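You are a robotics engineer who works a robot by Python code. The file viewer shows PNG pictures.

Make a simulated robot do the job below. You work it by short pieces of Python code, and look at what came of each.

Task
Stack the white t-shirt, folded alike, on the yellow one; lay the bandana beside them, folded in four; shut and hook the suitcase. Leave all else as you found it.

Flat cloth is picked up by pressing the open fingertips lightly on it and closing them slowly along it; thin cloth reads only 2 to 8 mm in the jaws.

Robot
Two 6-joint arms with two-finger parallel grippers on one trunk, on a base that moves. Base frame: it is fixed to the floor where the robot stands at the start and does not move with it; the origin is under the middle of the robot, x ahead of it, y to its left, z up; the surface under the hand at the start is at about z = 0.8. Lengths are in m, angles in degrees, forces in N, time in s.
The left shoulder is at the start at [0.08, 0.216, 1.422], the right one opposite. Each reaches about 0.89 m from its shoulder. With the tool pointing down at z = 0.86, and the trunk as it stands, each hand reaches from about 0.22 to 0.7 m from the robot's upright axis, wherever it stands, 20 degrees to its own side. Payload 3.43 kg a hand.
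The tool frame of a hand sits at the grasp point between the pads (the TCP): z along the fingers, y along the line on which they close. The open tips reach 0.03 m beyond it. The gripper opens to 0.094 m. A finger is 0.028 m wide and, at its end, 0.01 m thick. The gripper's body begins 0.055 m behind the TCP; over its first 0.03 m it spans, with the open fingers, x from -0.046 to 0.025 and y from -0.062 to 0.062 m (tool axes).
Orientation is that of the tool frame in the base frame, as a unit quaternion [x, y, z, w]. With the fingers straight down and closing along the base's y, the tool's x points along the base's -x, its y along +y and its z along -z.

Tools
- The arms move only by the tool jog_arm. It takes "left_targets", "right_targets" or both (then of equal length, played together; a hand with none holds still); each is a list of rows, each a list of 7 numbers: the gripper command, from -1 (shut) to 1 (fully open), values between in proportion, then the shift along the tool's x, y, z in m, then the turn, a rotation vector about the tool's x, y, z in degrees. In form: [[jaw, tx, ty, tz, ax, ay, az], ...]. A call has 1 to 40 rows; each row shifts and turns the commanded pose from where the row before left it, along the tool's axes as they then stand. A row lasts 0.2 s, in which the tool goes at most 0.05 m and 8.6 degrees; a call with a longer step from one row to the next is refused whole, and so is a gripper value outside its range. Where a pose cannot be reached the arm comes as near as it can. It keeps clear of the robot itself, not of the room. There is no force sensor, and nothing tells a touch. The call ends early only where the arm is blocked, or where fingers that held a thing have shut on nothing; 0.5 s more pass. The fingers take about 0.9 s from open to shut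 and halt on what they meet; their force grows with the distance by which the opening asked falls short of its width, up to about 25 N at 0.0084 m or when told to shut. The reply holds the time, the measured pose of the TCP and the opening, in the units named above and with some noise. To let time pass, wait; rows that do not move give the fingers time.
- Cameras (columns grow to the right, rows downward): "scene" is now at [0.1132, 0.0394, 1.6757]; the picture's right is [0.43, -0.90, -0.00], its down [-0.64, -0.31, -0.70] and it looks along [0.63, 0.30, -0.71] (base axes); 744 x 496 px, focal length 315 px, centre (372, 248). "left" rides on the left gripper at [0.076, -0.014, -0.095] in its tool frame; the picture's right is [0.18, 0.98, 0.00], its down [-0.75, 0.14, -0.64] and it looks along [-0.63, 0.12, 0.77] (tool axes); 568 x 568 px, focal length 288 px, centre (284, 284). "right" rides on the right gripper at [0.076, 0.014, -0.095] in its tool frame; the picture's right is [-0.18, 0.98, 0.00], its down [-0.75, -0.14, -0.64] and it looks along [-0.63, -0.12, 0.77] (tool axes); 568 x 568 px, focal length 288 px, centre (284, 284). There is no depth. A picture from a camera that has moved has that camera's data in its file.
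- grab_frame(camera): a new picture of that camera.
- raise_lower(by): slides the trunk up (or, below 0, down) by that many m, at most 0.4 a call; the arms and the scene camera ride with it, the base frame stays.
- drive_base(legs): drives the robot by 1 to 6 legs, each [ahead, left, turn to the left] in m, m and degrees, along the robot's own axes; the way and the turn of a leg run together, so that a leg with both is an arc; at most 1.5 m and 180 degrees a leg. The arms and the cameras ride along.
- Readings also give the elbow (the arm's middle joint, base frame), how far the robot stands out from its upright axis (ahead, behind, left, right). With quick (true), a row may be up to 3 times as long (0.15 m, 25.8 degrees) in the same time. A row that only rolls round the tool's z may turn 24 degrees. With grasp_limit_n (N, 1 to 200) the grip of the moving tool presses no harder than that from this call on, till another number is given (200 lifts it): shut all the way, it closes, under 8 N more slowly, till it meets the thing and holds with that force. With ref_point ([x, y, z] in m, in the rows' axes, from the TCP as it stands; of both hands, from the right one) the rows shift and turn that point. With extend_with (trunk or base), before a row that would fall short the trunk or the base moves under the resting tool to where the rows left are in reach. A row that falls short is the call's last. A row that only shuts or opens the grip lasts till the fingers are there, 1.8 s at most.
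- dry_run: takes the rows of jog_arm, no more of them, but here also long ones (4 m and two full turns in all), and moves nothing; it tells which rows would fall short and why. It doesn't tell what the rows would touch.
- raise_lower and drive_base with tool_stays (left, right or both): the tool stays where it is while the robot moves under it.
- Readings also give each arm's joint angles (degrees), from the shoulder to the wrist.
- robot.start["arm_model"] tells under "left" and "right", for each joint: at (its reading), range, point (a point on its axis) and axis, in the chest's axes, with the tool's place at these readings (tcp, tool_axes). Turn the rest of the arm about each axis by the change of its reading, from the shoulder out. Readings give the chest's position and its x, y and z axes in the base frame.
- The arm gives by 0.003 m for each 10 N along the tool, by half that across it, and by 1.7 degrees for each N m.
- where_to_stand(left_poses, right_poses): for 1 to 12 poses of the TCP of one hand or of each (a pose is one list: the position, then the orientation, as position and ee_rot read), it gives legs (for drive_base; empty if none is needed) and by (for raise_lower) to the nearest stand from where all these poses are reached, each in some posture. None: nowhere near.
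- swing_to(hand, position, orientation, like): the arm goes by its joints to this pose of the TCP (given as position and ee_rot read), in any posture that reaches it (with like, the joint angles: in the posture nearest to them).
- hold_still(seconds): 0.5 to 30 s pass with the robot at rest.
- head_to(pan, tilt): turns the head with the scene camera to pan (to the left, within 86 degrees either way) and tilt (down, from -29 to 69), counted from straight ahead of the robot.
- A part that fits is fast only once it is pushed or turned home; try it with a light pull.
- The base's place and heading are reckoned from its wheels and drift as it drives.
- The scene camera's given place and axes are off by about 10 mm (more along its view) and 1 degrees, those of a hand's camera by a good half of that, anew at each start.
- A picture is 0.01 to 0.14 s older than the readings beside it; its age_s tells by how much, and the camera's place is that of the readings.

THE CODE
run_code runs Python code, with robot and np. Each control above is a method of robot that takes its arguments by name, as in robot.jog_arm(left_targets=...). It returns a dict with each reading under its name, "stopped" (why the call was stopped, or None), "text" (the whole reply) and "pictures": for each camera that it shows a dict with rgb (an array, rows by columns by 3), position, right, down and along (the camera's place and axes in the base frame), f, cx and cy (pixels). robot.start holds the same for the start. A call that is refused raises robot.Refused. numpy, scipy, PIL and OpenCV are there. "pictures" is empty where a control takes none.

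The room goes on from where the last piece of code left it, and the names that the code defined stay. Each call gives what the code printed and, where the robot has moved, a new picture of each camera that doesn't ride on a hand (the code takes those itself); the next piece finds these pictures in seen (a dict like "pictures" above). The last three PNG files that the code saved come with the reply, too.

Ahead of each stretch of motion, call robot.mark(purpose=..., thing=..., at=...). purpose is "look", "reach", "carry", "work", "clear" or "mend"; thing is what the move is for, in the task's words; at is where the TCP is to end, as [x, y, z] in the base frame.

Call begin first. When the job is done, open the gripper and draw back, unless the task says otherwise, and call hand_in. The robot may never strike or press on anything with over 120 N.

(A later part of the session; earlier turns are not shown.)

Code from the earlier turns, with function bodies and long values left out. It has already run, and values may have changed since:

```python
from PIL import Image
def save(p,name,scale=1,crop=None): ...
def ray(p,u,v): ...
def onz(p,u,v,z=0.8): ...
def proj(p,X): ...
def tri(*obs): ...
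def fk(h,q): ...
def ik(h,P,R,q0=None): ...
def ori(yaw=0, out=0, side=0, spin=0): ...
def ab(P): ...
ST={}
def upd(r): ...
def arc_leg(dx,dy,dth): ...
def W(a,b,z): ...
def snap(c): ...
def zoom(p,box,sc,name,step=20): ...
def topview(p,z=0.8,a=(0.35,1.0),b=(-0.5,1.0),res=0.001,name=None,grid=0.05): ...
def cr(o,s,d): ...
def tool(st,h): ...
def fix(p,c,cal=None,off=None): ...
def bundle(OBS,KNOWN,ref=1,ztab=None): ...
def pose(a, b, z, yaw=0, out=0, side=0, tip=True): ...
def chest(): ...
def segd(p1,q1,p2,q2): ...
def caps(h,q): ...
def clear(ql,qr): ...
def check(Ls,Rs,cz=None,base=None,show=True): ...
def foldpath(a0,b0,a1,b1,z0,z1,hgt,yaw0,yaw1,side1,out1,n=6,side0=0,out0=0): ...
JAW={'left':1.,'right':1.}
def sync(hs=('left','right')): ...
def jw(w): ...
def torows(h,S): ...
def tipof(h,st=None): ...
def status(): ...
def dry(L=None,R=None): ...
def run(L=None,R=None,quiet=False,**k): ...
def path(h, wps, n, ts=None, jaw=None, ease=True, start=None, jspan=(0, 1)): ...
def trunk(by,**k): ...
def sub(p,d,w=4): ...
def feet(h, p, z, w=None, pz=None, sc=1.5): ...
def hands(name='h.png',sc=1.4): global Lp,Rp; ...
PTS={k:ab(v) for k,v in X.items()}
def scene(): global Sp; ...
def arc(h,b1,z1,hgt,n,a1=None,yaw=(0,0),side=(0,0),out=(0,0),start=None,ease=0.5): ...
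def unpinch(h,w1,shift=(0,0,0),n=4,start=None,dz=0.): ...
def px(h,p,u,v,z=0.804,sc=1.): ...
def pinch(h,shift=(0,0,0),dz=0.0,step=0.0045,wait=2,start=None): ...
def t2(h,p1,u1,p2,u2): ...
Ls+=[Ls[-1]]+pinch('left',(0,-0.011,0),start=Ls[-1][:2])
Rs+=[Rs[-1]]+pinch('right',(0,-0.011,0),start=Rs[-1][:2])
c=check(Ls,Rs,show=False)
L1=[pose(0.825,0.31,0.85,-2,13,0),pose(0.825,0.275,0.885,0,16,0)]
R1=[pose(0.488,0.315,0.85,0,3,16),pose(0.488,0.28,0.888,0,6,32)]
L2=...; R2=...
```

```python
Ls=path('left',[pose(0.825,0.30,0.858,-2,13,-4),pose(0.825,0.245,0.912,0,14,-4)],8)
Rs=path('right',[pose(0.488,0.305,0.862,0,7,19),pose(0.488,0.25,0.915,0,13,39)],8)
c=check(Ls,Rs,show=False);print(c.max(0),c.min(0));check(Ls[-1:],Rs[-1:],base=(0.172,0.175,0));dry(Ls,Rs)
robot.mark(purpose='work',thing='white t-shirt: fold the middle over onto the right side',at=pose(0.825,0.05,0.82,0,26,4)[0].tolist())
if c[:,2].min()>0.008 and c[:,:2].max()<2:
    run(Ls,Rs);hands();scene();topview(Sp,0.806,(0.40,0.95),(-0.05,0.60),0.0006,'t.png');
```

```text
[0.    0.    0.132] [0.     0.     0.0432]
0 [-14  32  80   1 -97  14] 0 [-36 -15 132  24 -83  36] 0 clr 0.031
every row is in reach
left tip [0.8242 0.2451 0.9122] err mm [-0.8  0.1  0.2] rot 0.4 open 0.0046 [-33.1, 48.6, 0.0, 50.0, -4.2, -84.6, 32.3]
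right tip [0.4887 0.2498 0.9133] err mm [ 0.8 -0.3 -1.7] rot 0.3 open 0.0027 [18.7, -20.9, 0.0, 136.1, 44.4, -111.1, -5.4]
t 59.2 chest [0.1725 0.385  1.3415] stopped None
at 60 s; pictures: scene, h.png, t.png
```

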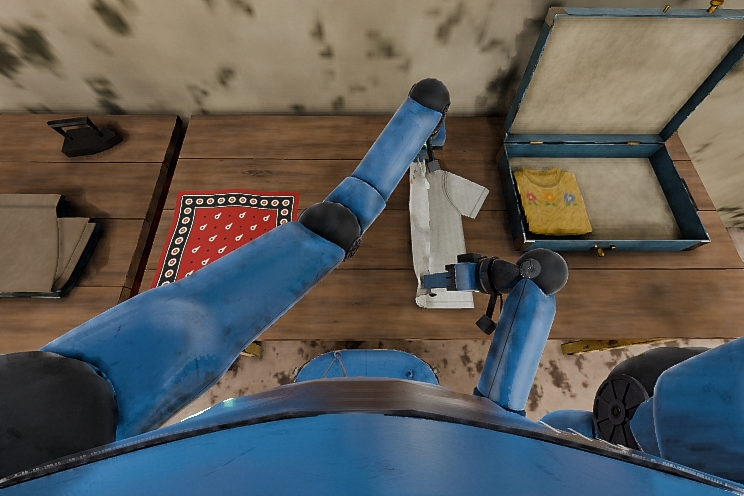

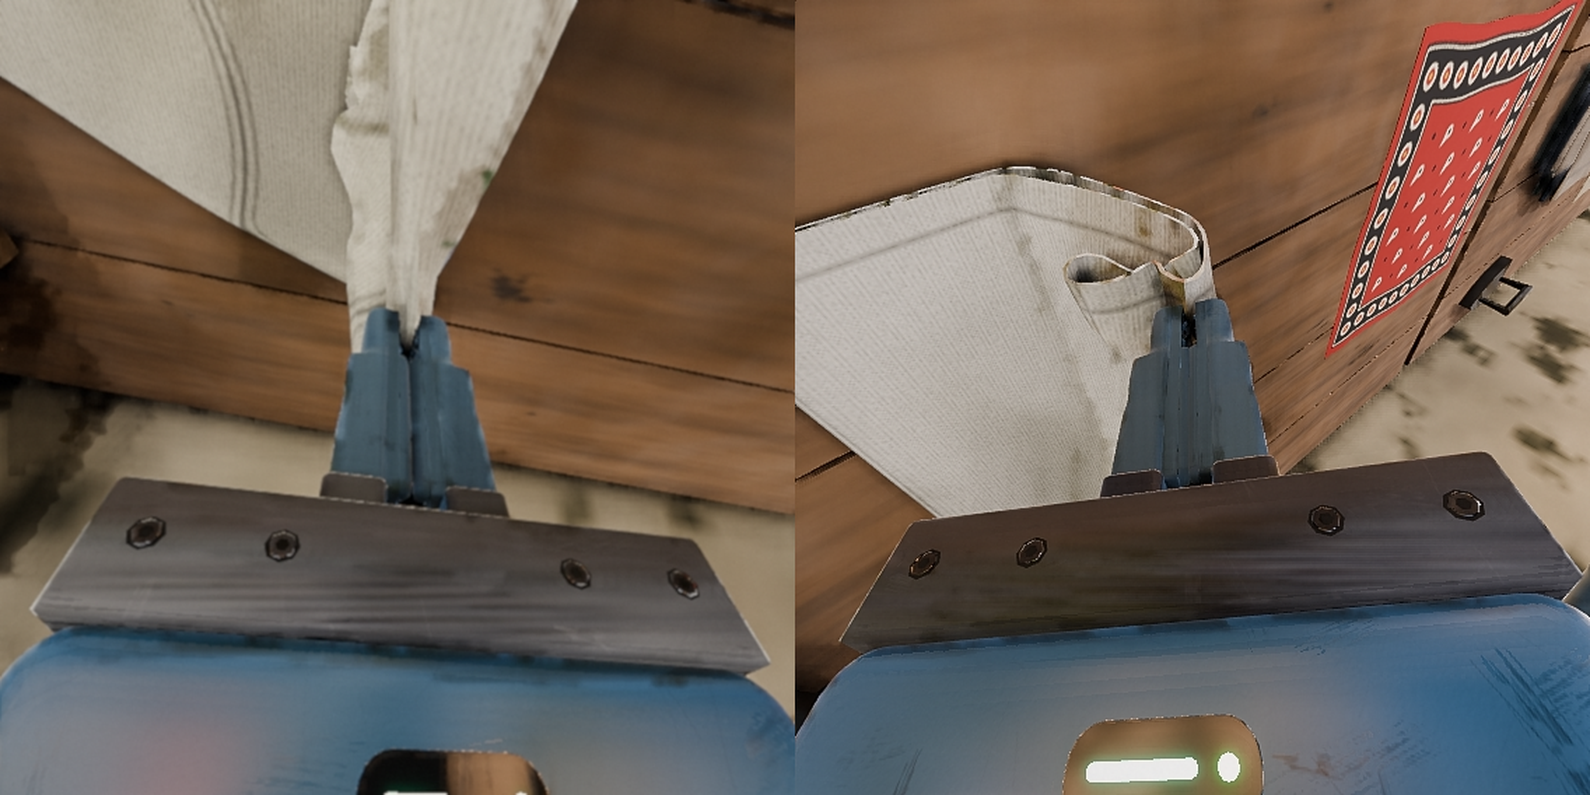

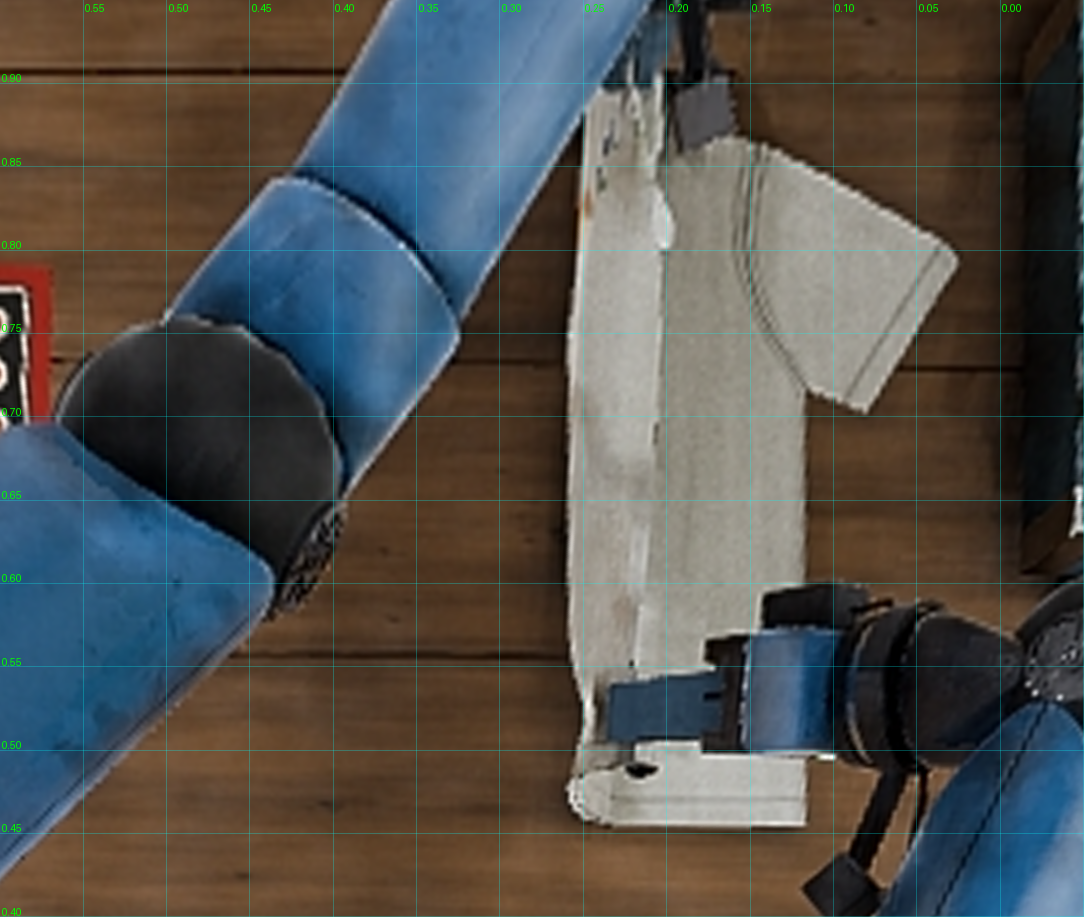

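```python
r=upd(robot.drive_base(legs=[[0,-0.21,0]],tool_stays='both'));status();sync()
print(ST['robot x, y, heading'],ST['chest axes'])
hands();scene();topview(Sp,0.804,(0.40,0.95),(-0.25,0.40),0.0006,'t.png');
for k in('t_FLb','FLt','orange','t_bc'): print(k,proj(Sp,W(*PTS[k])))
```

```text
left tip [0.8255 0.243  0.9115] err mm [ 0.6 -1.9 -0.5] rot 0.6 open 0.0046 [-13.6, 32.0, 0.0, 80.1, 0.7, -97.6, 13.2]
right tip [0.4891 0.2478 0.913 ] err mm [ 1.3 -2.3 -2. ] rot 0.4 open 0.0027 [-36.0, -14.8, 0.0, 131.4, 24.7, -83.4, 35.6]
t 64.5 chest [0.1723 0.1732 1.3415] stopped None
[0.0747, 0.2346, 26.9] [[0.8934, 0.4493, -0.0002], [-0.4493, 0.8934, -0.0004], [0.0, 0.0005, 1.0]]
t_FLb [435.1441 251.0141]
FLt [439.415  241.7452]
orange [473.8326 197.3319]
t_bc [224.5459 192.7189]
at 65 s; pictures: scene, h.png, t.png
```

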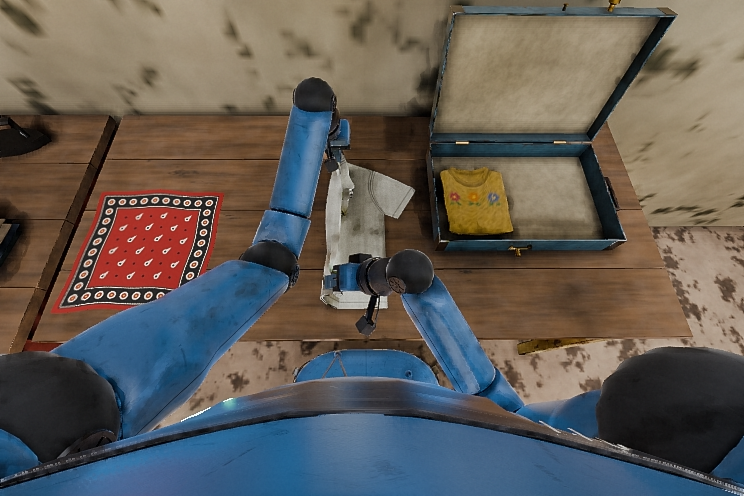

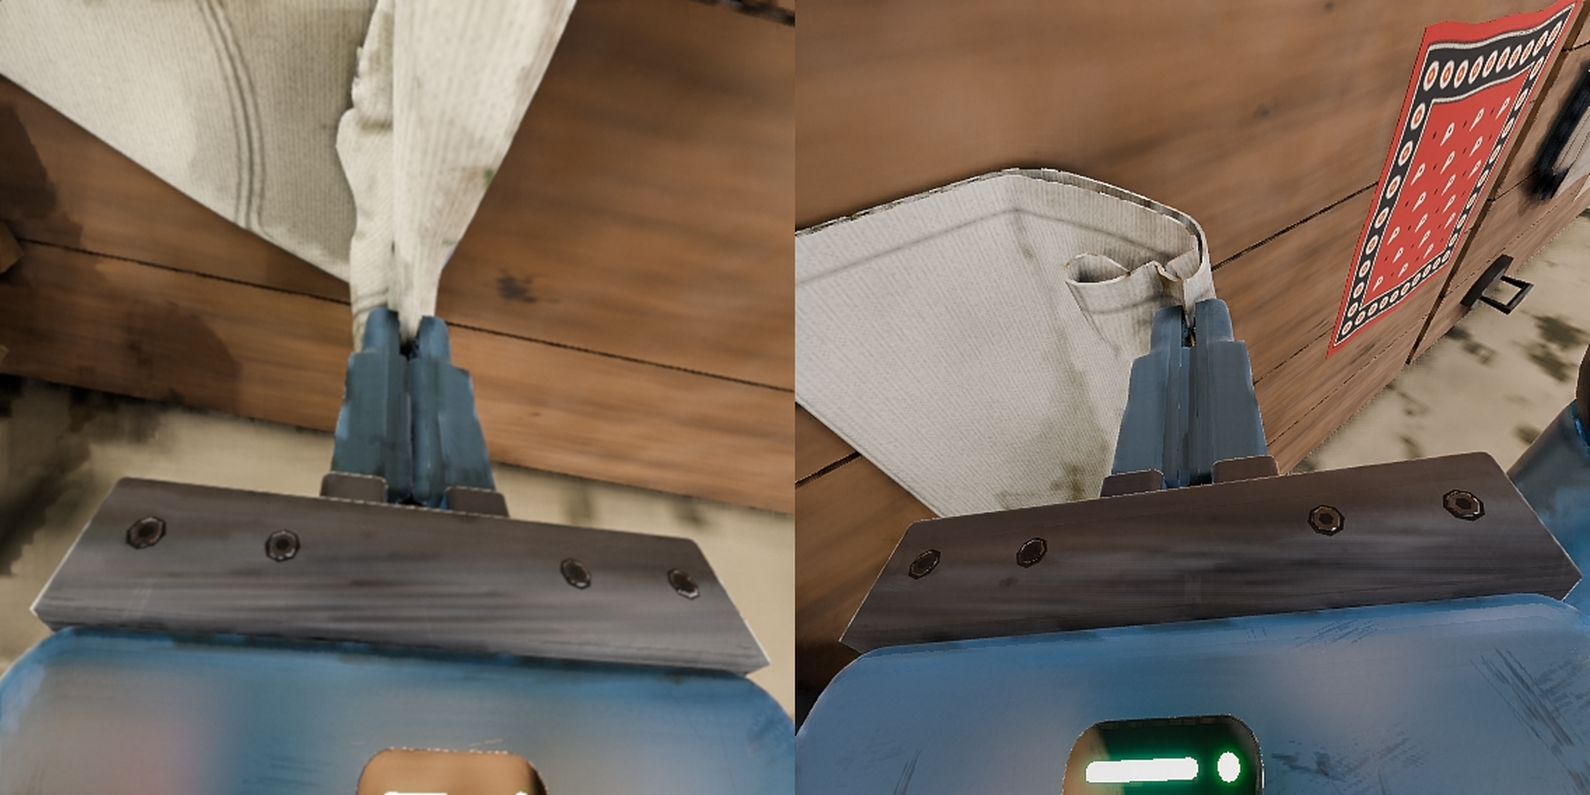

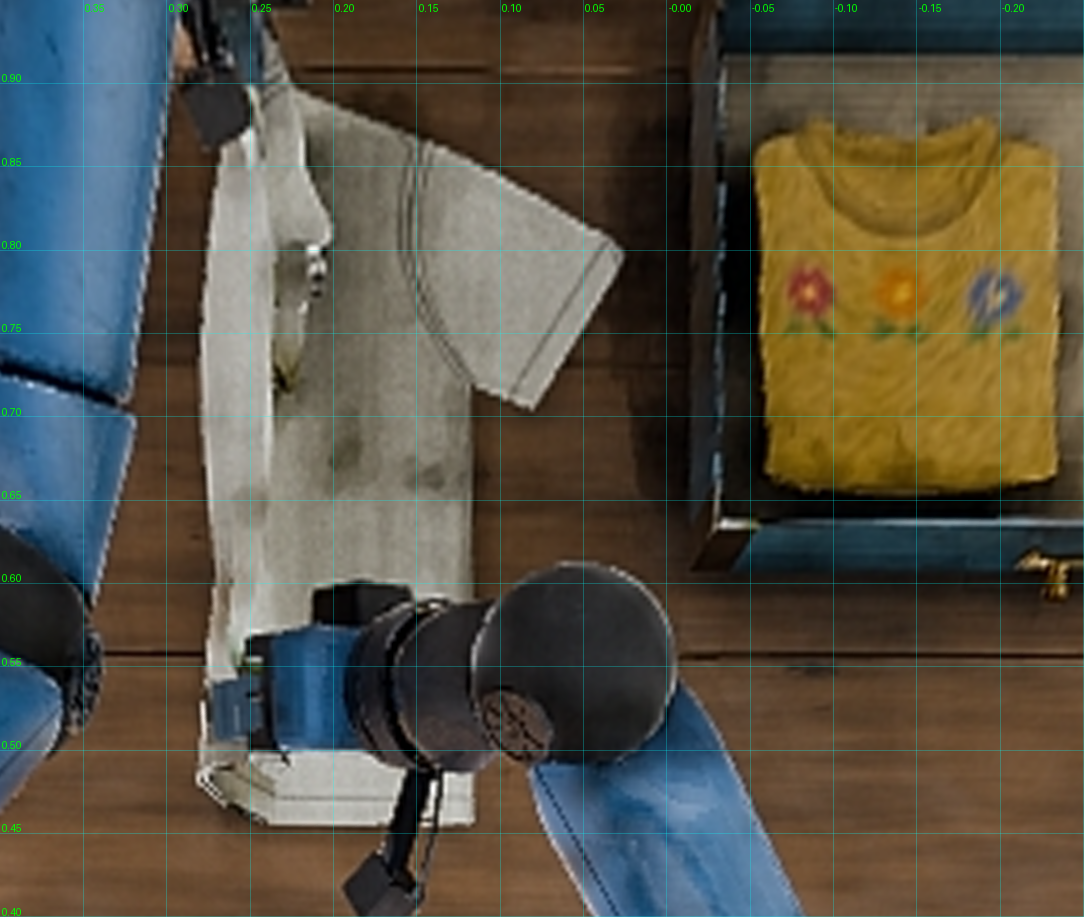

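```python
Ls=path('left',[pose(0.825,0.198,0.94,0,16,0),pose(0.825,0.125,0.895,0,20,4),pose(0.825,0.06,0.828,0,25,9)],14)
Rs=path('right',[pose(0.488,0.205,0.935,0,12,46),pose(0.488,0.135,0.868,0,6,52),pose(0.488,0.055,0.828,0,2,50)],14)
c=check(Ls,Rs,show=False);print(c.max(0),c.min(0));dry(Ls,Rs)
if c[:,2].min()>0.008 and c[:,:2].max()<2:
    run(Ls,Rs);hands();scene();topview(Sp,0.808,(0.40,0.95),(-0.25,0.40),0.0006,'t.png');
```

```text
[0.     0.     0.1292] [0.     0.     0.0358]
every row is in reach
left tip [0.8253 0.0594 0.8278] err mm [ 0.5 -0.6 -0.2] rot 0.3 open 0.0046 [-37.3, 46.8, 0.0, 35.0, -23.8, -69.0, 45.6]
right tip [0.4882 0.0547 0.8282] err mm [ 0.1 -0.3  0.2] rot 0.3 open 0.0027 [19.2, -17.6, 0.0, 113.3, 49.9, -107.1, -10.1]
t 68.0 chest [0.1724 0.1725 1.3415] stopped None
at 68 s; pictures: scene, h.png, t.png
```

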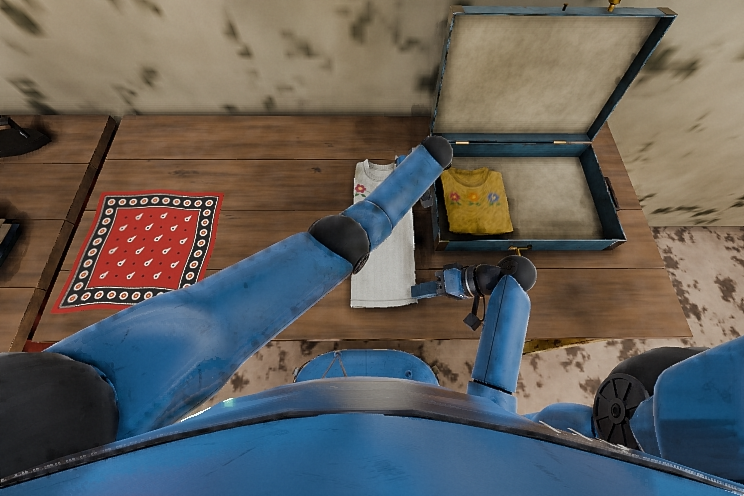

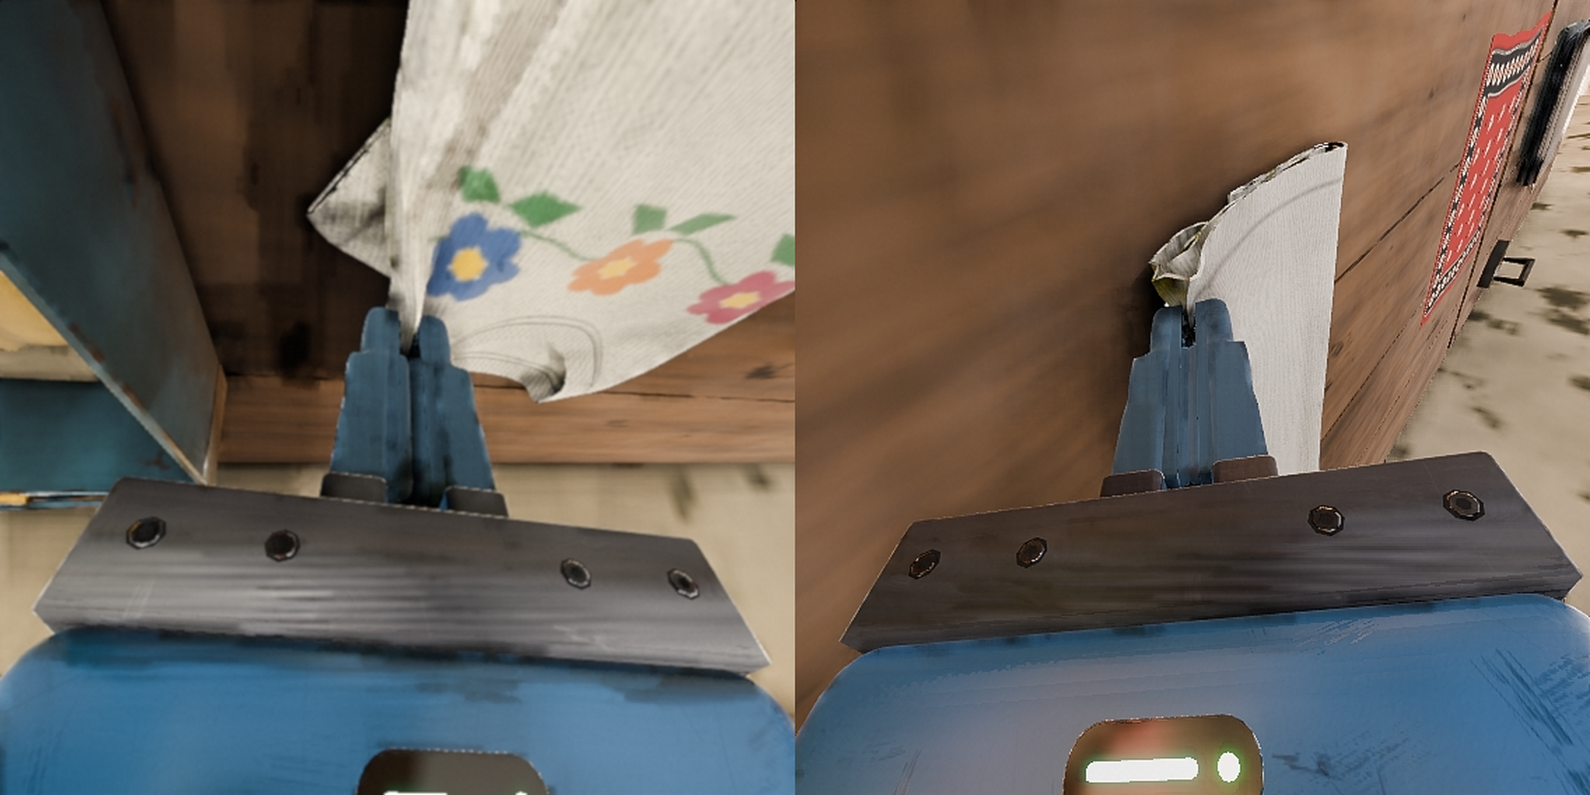

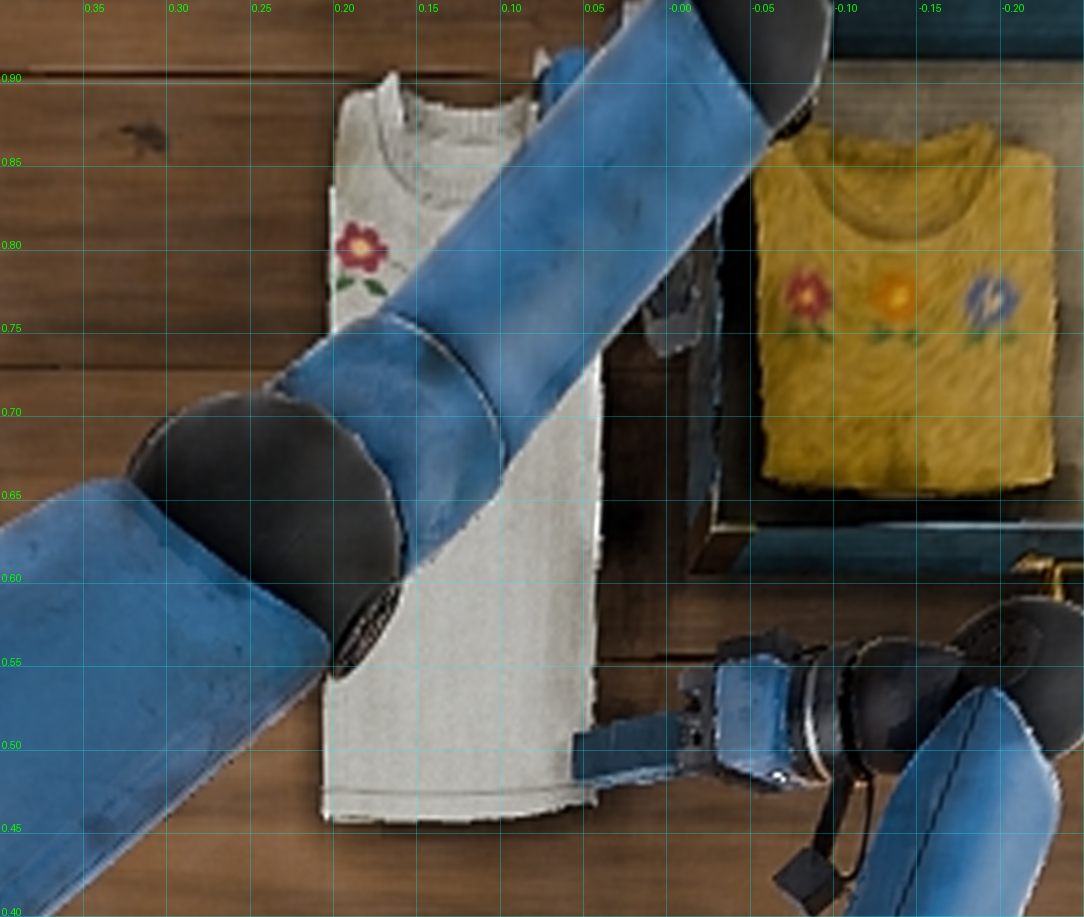

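```python
Ls=path('left',[pose(0.825,0.036,0.817,0,25,7)],4)
Rs=path('right',[pose(0.488,0.033,0.821,0,2,46)],4)
c=check(Ls,Rs,show=False);print(c.max(0),c.min(0))
if c[:,2].min()>0.008 and c[:,:2].max()<2:
    run(Ls,Rs);hands();scene();topview(Sp,0.808,(0.40,0.95),(-0.25,0.40),0.0006,'t.png');
```

```text
[0.     0.     0.1407] [0.     0.     0.1306]
left tip [0.8251 0.0358 0.8168] err mm [ 0.1 -0.3 -0.2] rot 0.4 open 0.0049 [-38.6, 55.3, 0.0, 16.0, -25.1, -58.3, 51.6]
right tip [0.4881 0.0324 0.8212] err mm [ 0.1 -0.6  0.3] rot 0.2 open 0.0027 [21.6, -16.9, 0.0, 113.7, 45.6, -109.1, -12.2]
t 69.3 chest [0.1722 0.1727 1.3415] stopped None
at 70 s; pictures: scene, h.png, t.png
```

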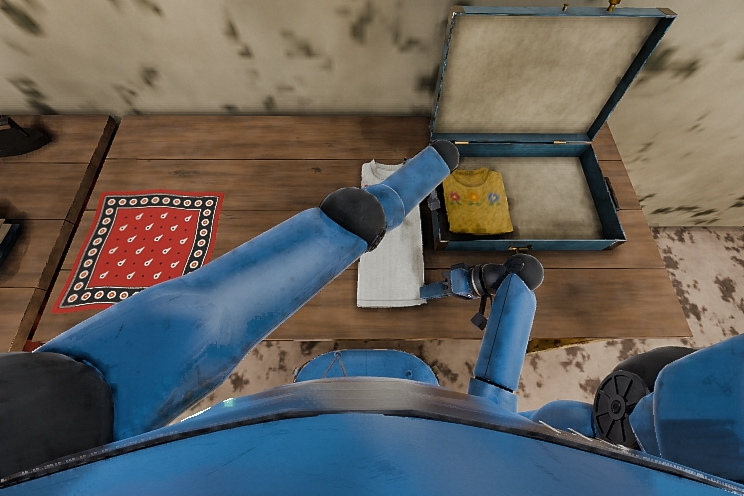

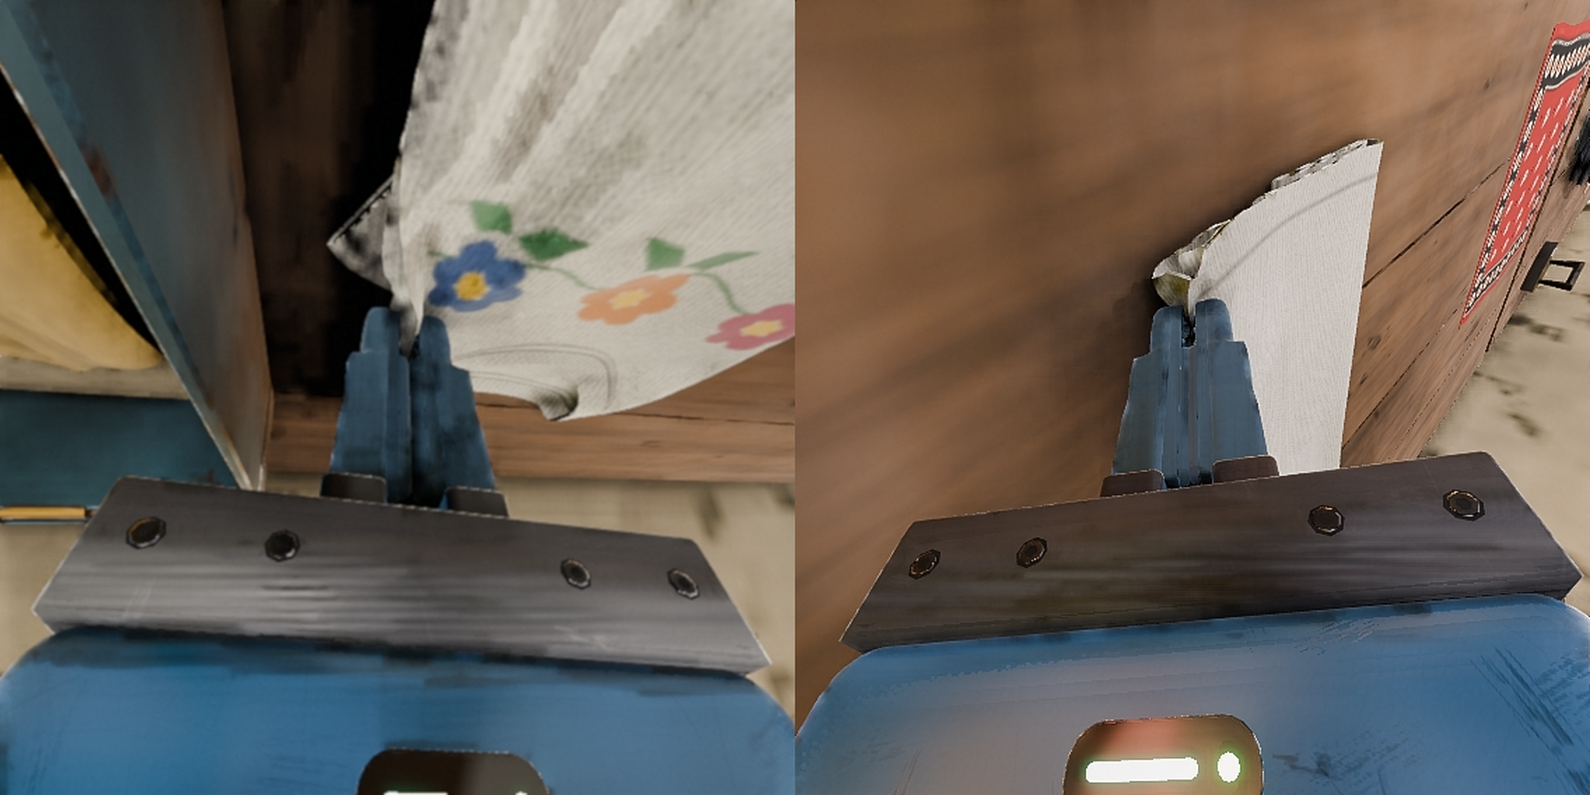

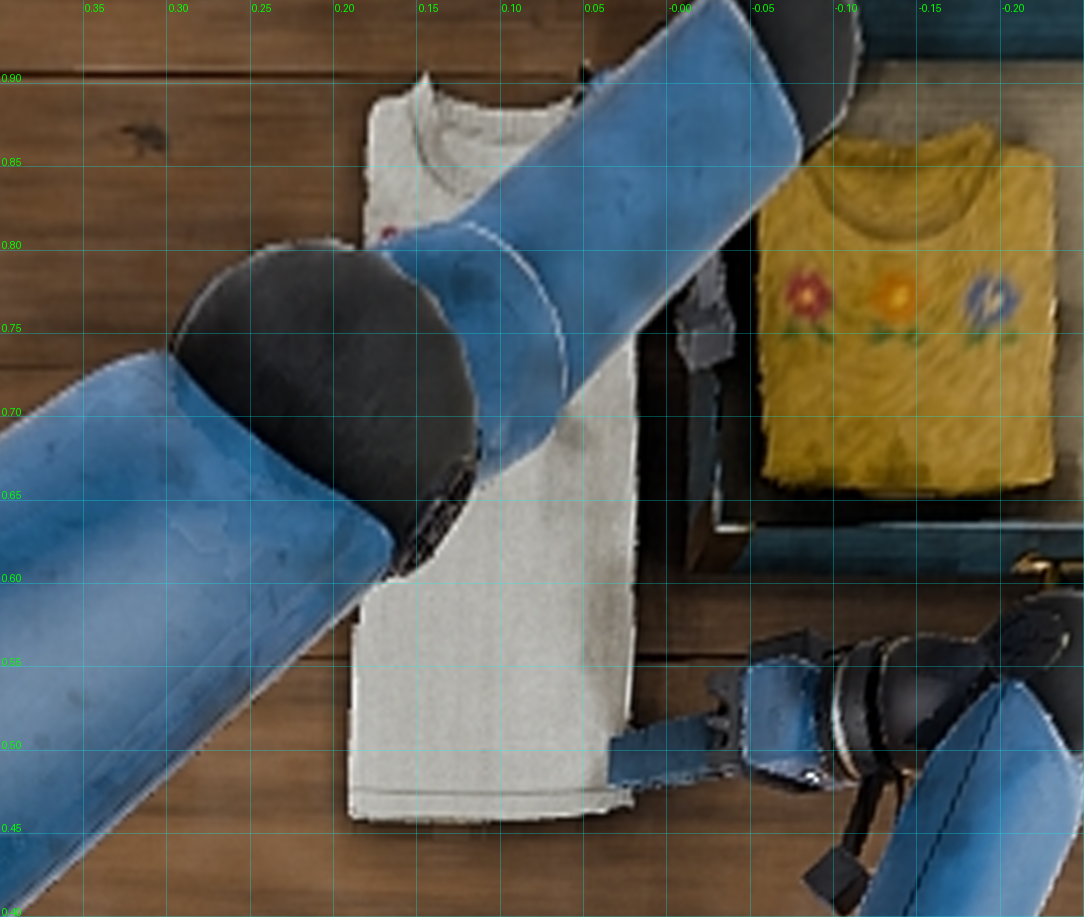

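```python
Ls=unpinch('left',0.028,(0,0,0),n=3,dz=0.004);Rs=unpinch('right',0.028,(0,0,0),n=3,dz=0.003)
Ls+=[Ls[-1]];Rs+=[Rs[-1]]
JAW['left']=jw(0.028);JAW['right']=jw(0.028)
Ls+=path('left',[pose(0.805,0.04,0.865,-2,25,5),pose(0.73,0.15,0.875,-50,10,0),pose(0.674,0.176,0.85,-90)],18,ts=[.14,.6,1],start=Ls[-1][:2],jaw=jw(0.046),jspan=(.6,.8))
Rs+=path('right',[pose(0.488,0.008,0.86,2,2,42),pose(0.56,0.0,0.89,45,2,18),pose(0.674,0.03,0.86,90)],18,ts=[.14,.55,1],start=Rs[-1][:2],jaw=jw(0.046),jspan=(.6,.8))
c=check(Ls,Rs,show=False);print(c.max(0),c.min(0))
def steps(h,S): r=np.array(torows(h,S));return np.linalg.norm(r[:,1:4],axis=1).max(),np.linalg.norm(r[:,4:],axis=1).max()
print(steps('left',Ls),steps('right',Rs))
def ok(c,Ls,Rs): return c[:,2].min()>0.008 and c[:,:2].max()<2 and all(steps(h,S)[0]<.05 and steps(h,S)[1]<8.6 for h,S in(('left',Ls),('right',Rs)) if S)
robot.mark(purpose='reach',thing='white t-shirt (middle of both long edges)',at=pose(0.674,0.176,0.806,-90)[0].tolist())
if ok(c,Ls,Rs):
    run(Ls,Rs);hands();scene();topview(Sp,0.808,(0.40,0.95),(-0.25,0.40),0.0006,'t.png');
    Image.fromarray(np.hstack([feet('left',Lp,.808),feet('right',Rp,.808)])).save('h.png')
```

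```text
[ 0.     18.7406  0.1407] [0.     0.     0.0504]
(np.float64(0.026303917294827176), np.float64(8.41424860079348)) (np.float64(0.017973032182053716), np.float64(9.062231440864517))
at 70 s; pictures: none, as the robot has not moved
```

```python
Ls=Ls[:4];Rs=Rs[:4]
Ls+=path('left',[pose(0.805,0.04,0.865,-2,25,5),pose(0.73,0.15,0.875,-50,10,0),pose(0.674,0.176,0.845,-90)],20,ts=[.13,.6,1],start=Ls[-1][:2],jaw=jw(0.046),jspan=(.6,.8))
Rs+=path('right',[pose(0.488,0.012,0.85,4,3,41),pose(0.56,0.03,0.868,45,10,20),pose(0.674,0.03,0.848,90,2)],20,ts=[.13,.56,1],start=Rs[-1][:2],jaw=jw(0.046),jspan=(.7,.9))
c=check(Ls,Rs,show=False);print(c.max(0),c.min(0));print(steps('left',Ls),steps('right',Rs))
def lowpts(h,P,R,w):
    pts=[P+R@[x,s*y,z] for s in(1,-1) for x,y,z in((.014,w/2+.01,.03),(-.014,w/2+.01,.03),(.014,w/2+.018,0),(-.014,w/2+.018,0),(.014,w/2+.024,-.05),(-.014,w/2+.024,-.05),(.025,.062,-.055),(-.046,.062,-.055),(.025,.062,-.085),(-.046,.062,-.085))]
    cy=-.014 if h=='left' else .014
    pts+=[P+R@[.076+x,cy+y,-.095+z] for x in(-.02,.022) for y in(-.02,.02) for z in(-.03,.012)]
    return np.array([ab(p) for p in pts])
def casegap(h,S):
    g=1
    for P,R,j in S:
        for a,b,z in lowpts(h,P,R,(j+1)*.047):
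            da=max(.607-a,0,a-.925);db=max(b+.014,0,-.49-b)
            ins=min(a-.615,.917-a,-.022-b,b+.482)
            d=np.hypot(np.hypot(da,db) if ins<=0 else ins,max(z-.859,0));g=min(g,d)
    return g
print(casegap('left',Ls),casegap('right',Rs))
if ok(c,Ls,Rs) and casegap('right',Rs)>0.008:
    run(Ls,Rs);hands();scene();topview(Sp,0.808,(0.40,0.95),(-0.25,0.40),0.0006,'t.png');
    Image.fromarray(np.hstack([feet('left',Lp,.808),feet('right',Rp,.808)])).save('h.png')
```

```text
[0.     0.     0.1407] [0.     0.     0.0447]
(np.float64(0.02291431151372634), np.float64(7.417029620192884)) (np.float64(0.015862817349263557), np.float64(7.855190055170545))
0.014546902716448535 0.02392871169977572
left tip [0.6749 0.1753 0.8448] err mm [ 0.8 -0.8 -0.2] rot 0.2 open 0.0459 [-26.6, 20.0, 0.0, 88.7, -0.2, -108.5, -63.1]
right tip [0.674  0.0293 0.8481] err mm [-0.1 -0.6  0.1] rot 0.2 open 0.0456 [-10.3, 12.3, 0.0, 100.3, -0.5, -110.7, -80.2]
t 74.8 chest [0.1726 0.1727 1.3415] stopped None
at 75 s; pictures: scene, t.png, h.png
```

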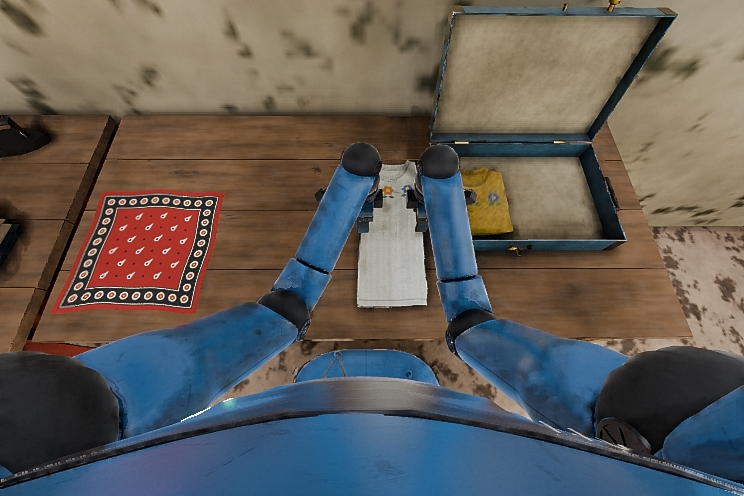

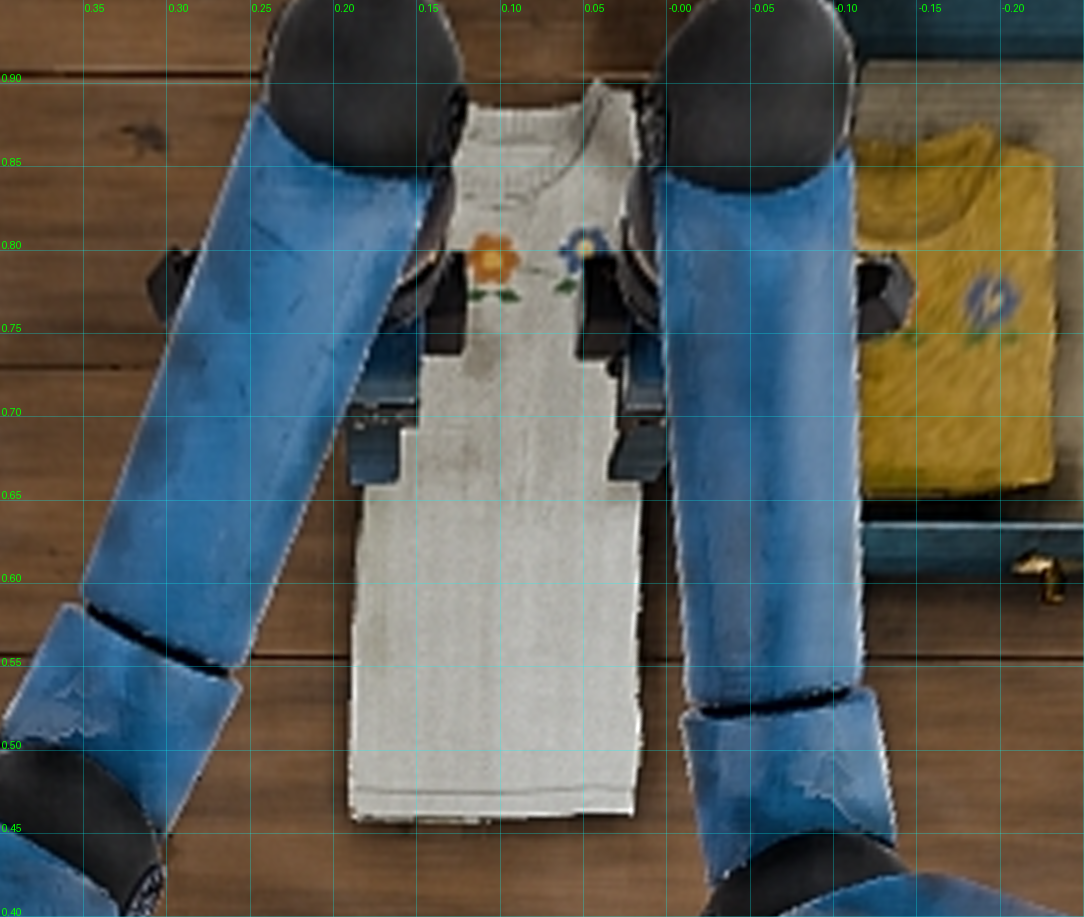

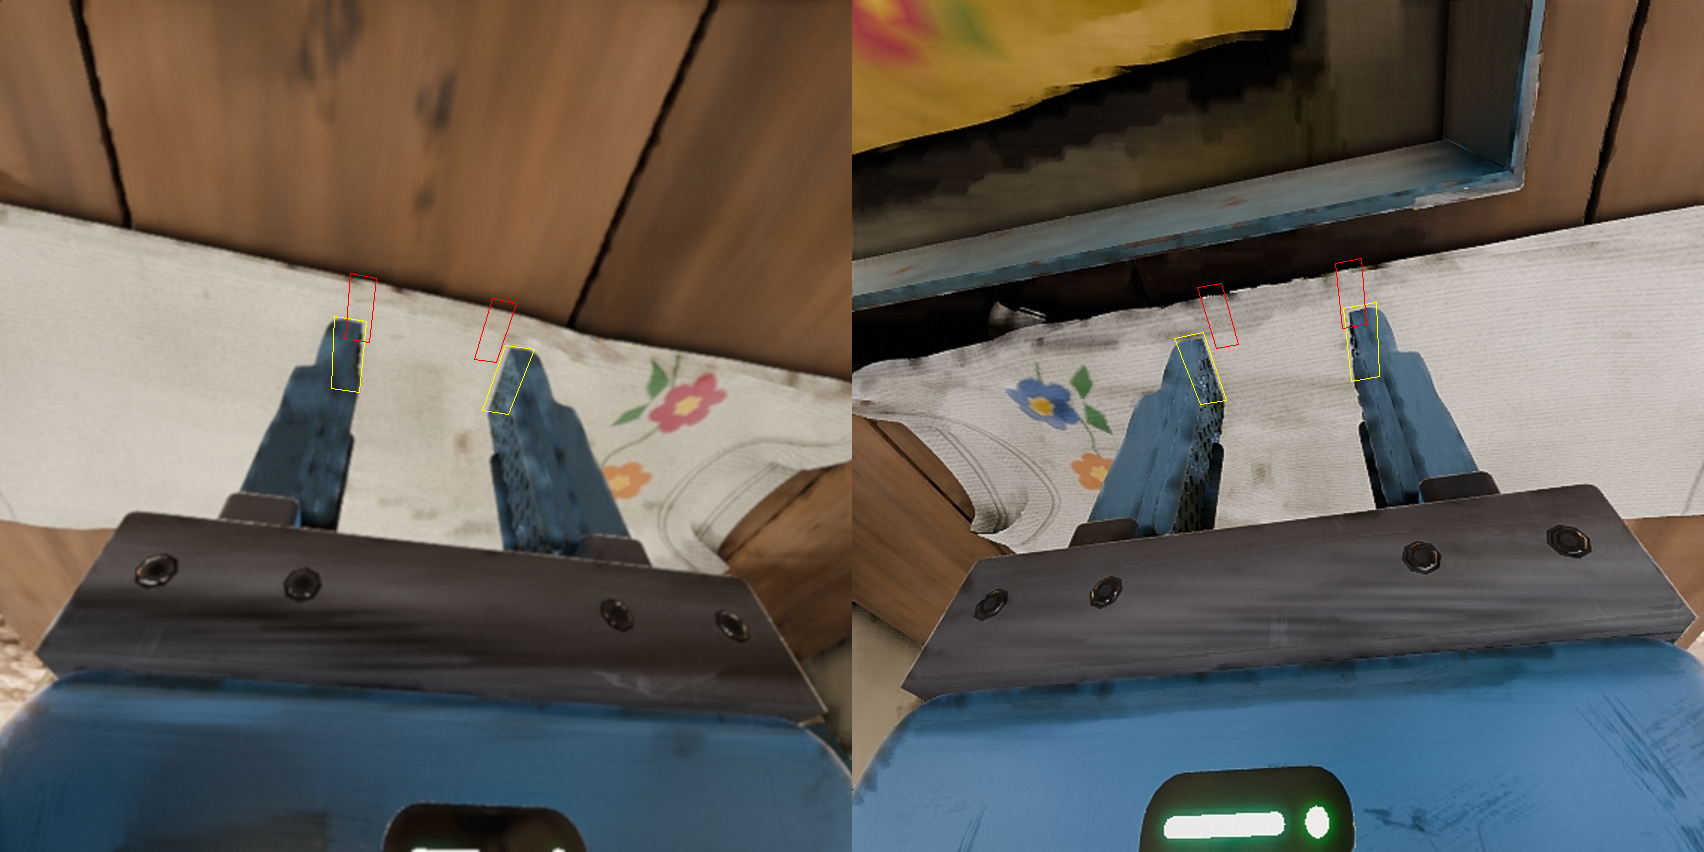

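```python
Ls=path('left',[pose(0.675,0.176,0.803,-90)],6,jaw=jw(0.054),jspan=(0,.3))
Rs=path('right',[pose(0.675,0.027,0.803,90)],6,jaw=jw(0.054),jspan=(0,.3))
JAW['left']=JAW['right']=jw(0.054)
Ls+=[Ls[-1]]+pinch('left',start=Ls[-1][:2],step=.005);Rs+=[Rs[-1]]+pinch('right',start=Rs[-1][:2],step=.005)
c=check(Ls,Rs,show=False);print(c.max(0),c.min(0),casegap('right',Rs))
robot.mark(purpose='work',thing='white t-shirt: pinch the middle of both edges',at=Ls[-1][0].tolist())
if ok(c,Ls,Rs) and casegap('right',Rs)>0.008:
    run(Ls,Rs);hands();scene();topview(Sp,0.808,(0.40,0.95),(-0.25,0.40),0.0006,'t.png');
```

```text
[0.    0.    0.053] [0.     0.     0.0503] 0.026999999999999927
left tip [0.6755 0.1749 0.8049] err mm [ 0.5 -1.2  1.9] rot 0.3 open 0.0078 [-26.6, 19.3, 0.0, 82.4, -0.2, -101.6, -63.0]
right tip [0.6747 0.0265 0.8047] err mm [-0.3 -0.6  1.7] rot 0.4 open 0.0076 [-9.5, 12.3, 0.0, 92.3, 0.3, -104.6, -80.8]
t 85.4 chest [0.1714 0.1728 1.3415] stopped None
at 85 s; pictures: scene, h.png, t.png
```

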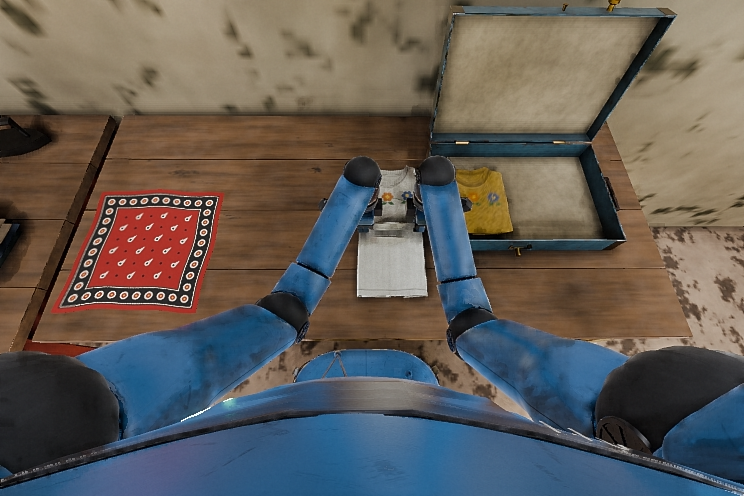

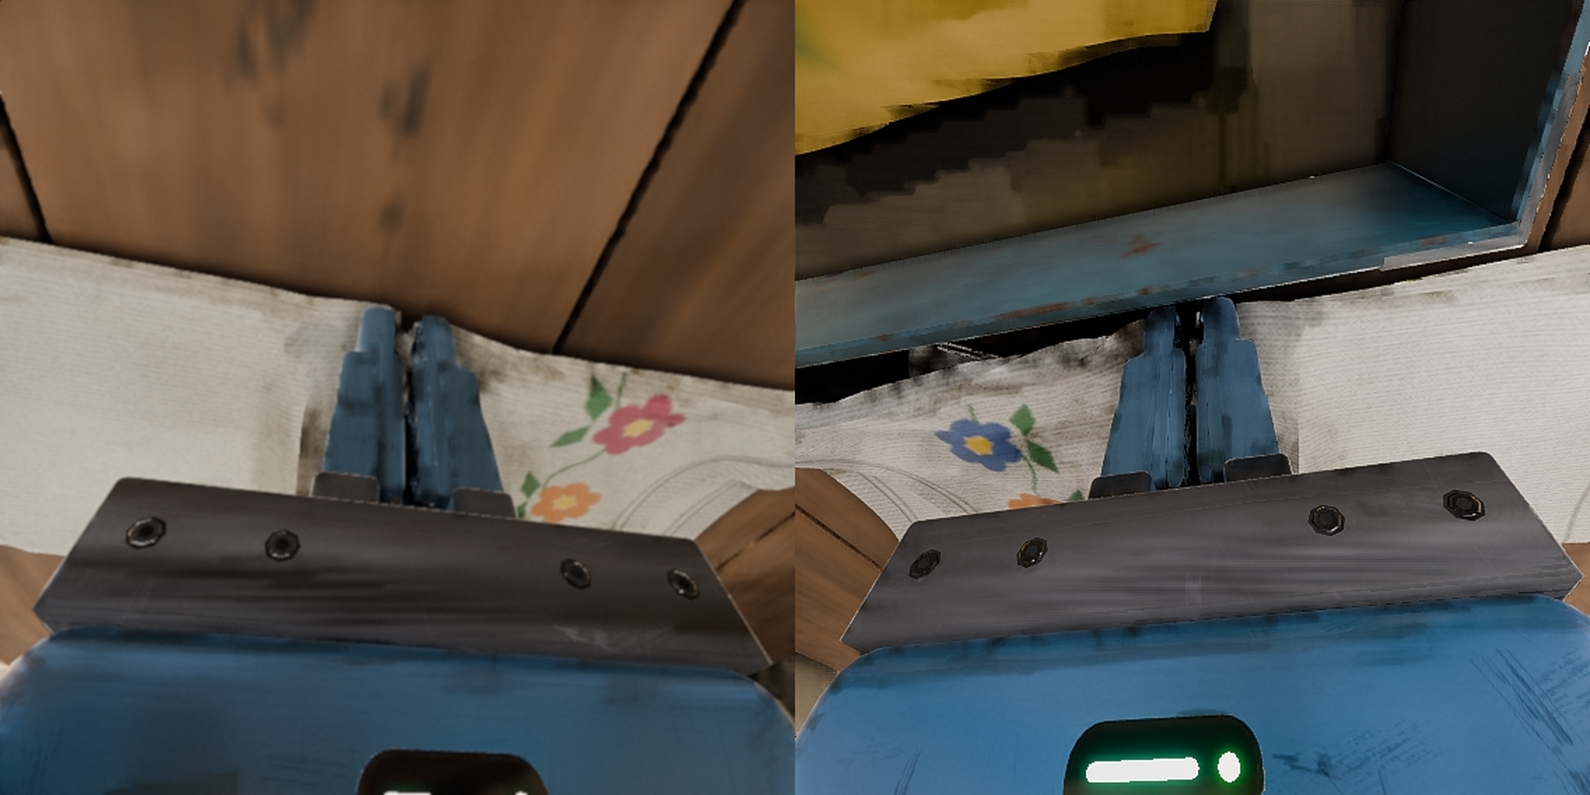

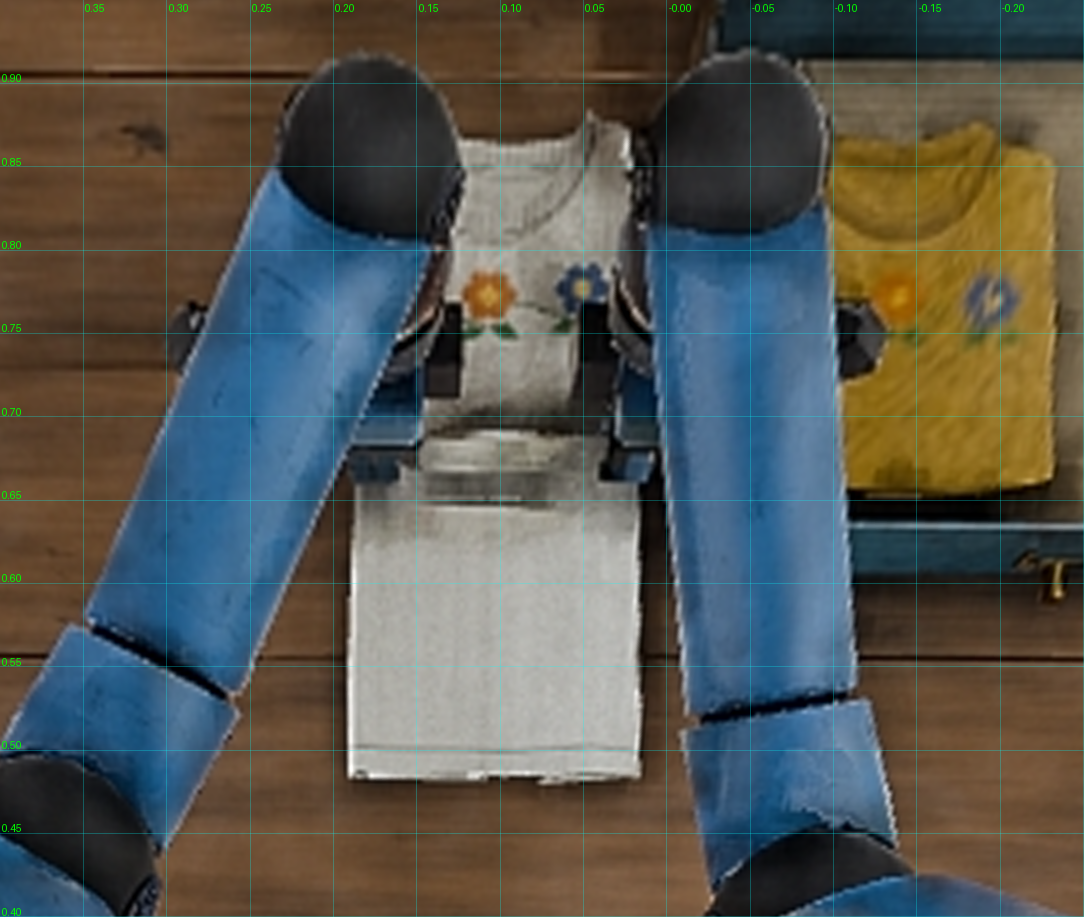

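```python
HW=0.075
def both(a,bc,z,t): return pose(a,bc+HW,z,-90,t),pose(a,bc-HW,z,90,t)
wp=[both(0.68,0.1015,0.90,12),both(0.70,0.098,1.02,34),both(0.75,0.05,1.09,46),both(0.83,-0.08,1.09,46),both(0.868,-0.138,1.062,44)]
ts=[.16,.38,.57,.83,1]
Ls=path('left',[w[0] for w in wp],24,ts=ts);Rs=path('right',[w[1] for w in wp],24,ts=ts)
c=check(Ls[::2],Rs[::2]);print(steps('left',Ls),steps('right',Rs));dry(Ls,Rs)
wp2=[both(0.80,-0.138,0.975,44),both(0.672,-0.138,0.846,45)]
check([w[0] for w in wp2],[w[1] for w in wp2]);print(casegap('right',[(*wp2[1][1],jw(.008))]),casegap('left',[(*wp2[1][0],jw(.008))]))
```

```text
0 [ -27   19   85   -1 -102  -63] 0 [ -10   12   95    0 -105  -81] 0 clr 0.053
1 [ -27   17   92   -2 -105  -63] 0 [ -10   11  102   -1 -107  -81] 0 clr 0.054
2 [ -29   17  101   -5 -108  -63] 0 [ -11   10  110   -2 -110  -81] 0 clr 0.054
3 [ -30   16  110  -10 -110  -64] 0 [ -11    9  120   -4 -111  -81] 0 clr 0.054
4 [ -33   17  118  -16 -109  -66] 0 [ -12   10  128   -6 -109  -82] 0 clr 0.054
5 [ -35   20  121  -22 -107  -67] 0 [ -11   12  133   -7 -108  -84] 0 clr 0.054
6 [ -38   25  116  -27 -102  -67] 0 [  -4   16  133   -3 -104  -88] 0 clr 0.054
7 [-40  32 103 -28 -96 -63] 0 [   4   19  127    3 -100  -92] 0 clr 0.054
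8 [-43  40  88 -29 -90 -57] 0 [ 12  24 119   9 -97 -97] 0 clr 0.054
9 [-44  47  74 -30 -85 -53] 0 [  16   28  111   12  -94 -101] 0 clr 0.054
10 [-44  52  62 -30 -81 -50] 0 [  18   30  105   13  -92 -103] 0 clr 0.054
11 [-45  56  53 -30 -76 -47] 0 [  20   31  101   14  -89 -105] 0 clr 0.054
(np.float64(0.03437747185574282), np.float64(5.271121781467909)) (np.float64(0.03437747185574282), np.float64(5.271121781467915))
every row is in reach
0 [-49  43  61 -33 -75 -40] 0 [  23   16  107   16  -82 -110] 0 clr 0.054
1 [-60  27  65 -41 -71 -23] 0 [  33   -8  110   25  -65 -126] 0 clr 0.039
0.020230447378299488 0.020230447378299488
at 85 s; pictures: scene
```

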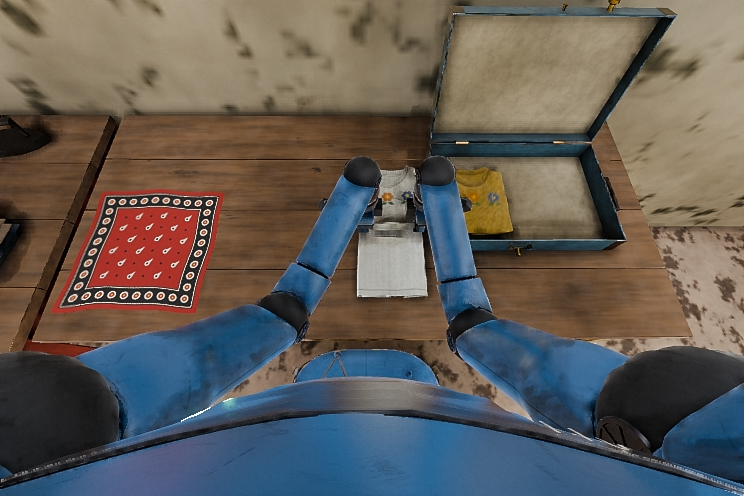

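```python
robot.mark(purpose='carry',thing='white t-shirt onto the yellow one',at=both(0.672,-0.138,0.846,45)[0][0].tolist())
run(Ls,Rs);hands();scene();zoom(Sp,(380,20,600,260),4.5,'a.png')
```

```text
left tip [ 0.8678 -0.0636  1.0619] err mm [-0.1 -0.7 -0.1] rot 0.2 open 0.0073 [-44.7, 57.0, 0.0, 49.8, -30.7, -75.0, -45.3]
right tip [ 0.8676 -0.214   1.062 ] err mm [-0.5 -1.  -0.1] rot 0.4 open 0.0073 [20.4, 31.1, 0.0, 99.8, 14.3, -88.6, -105.3]
t 90.8 chest [0.1724 0.1725 1.3415] stopped None
at 92 s; pictures: scene, h.png, a.png
```

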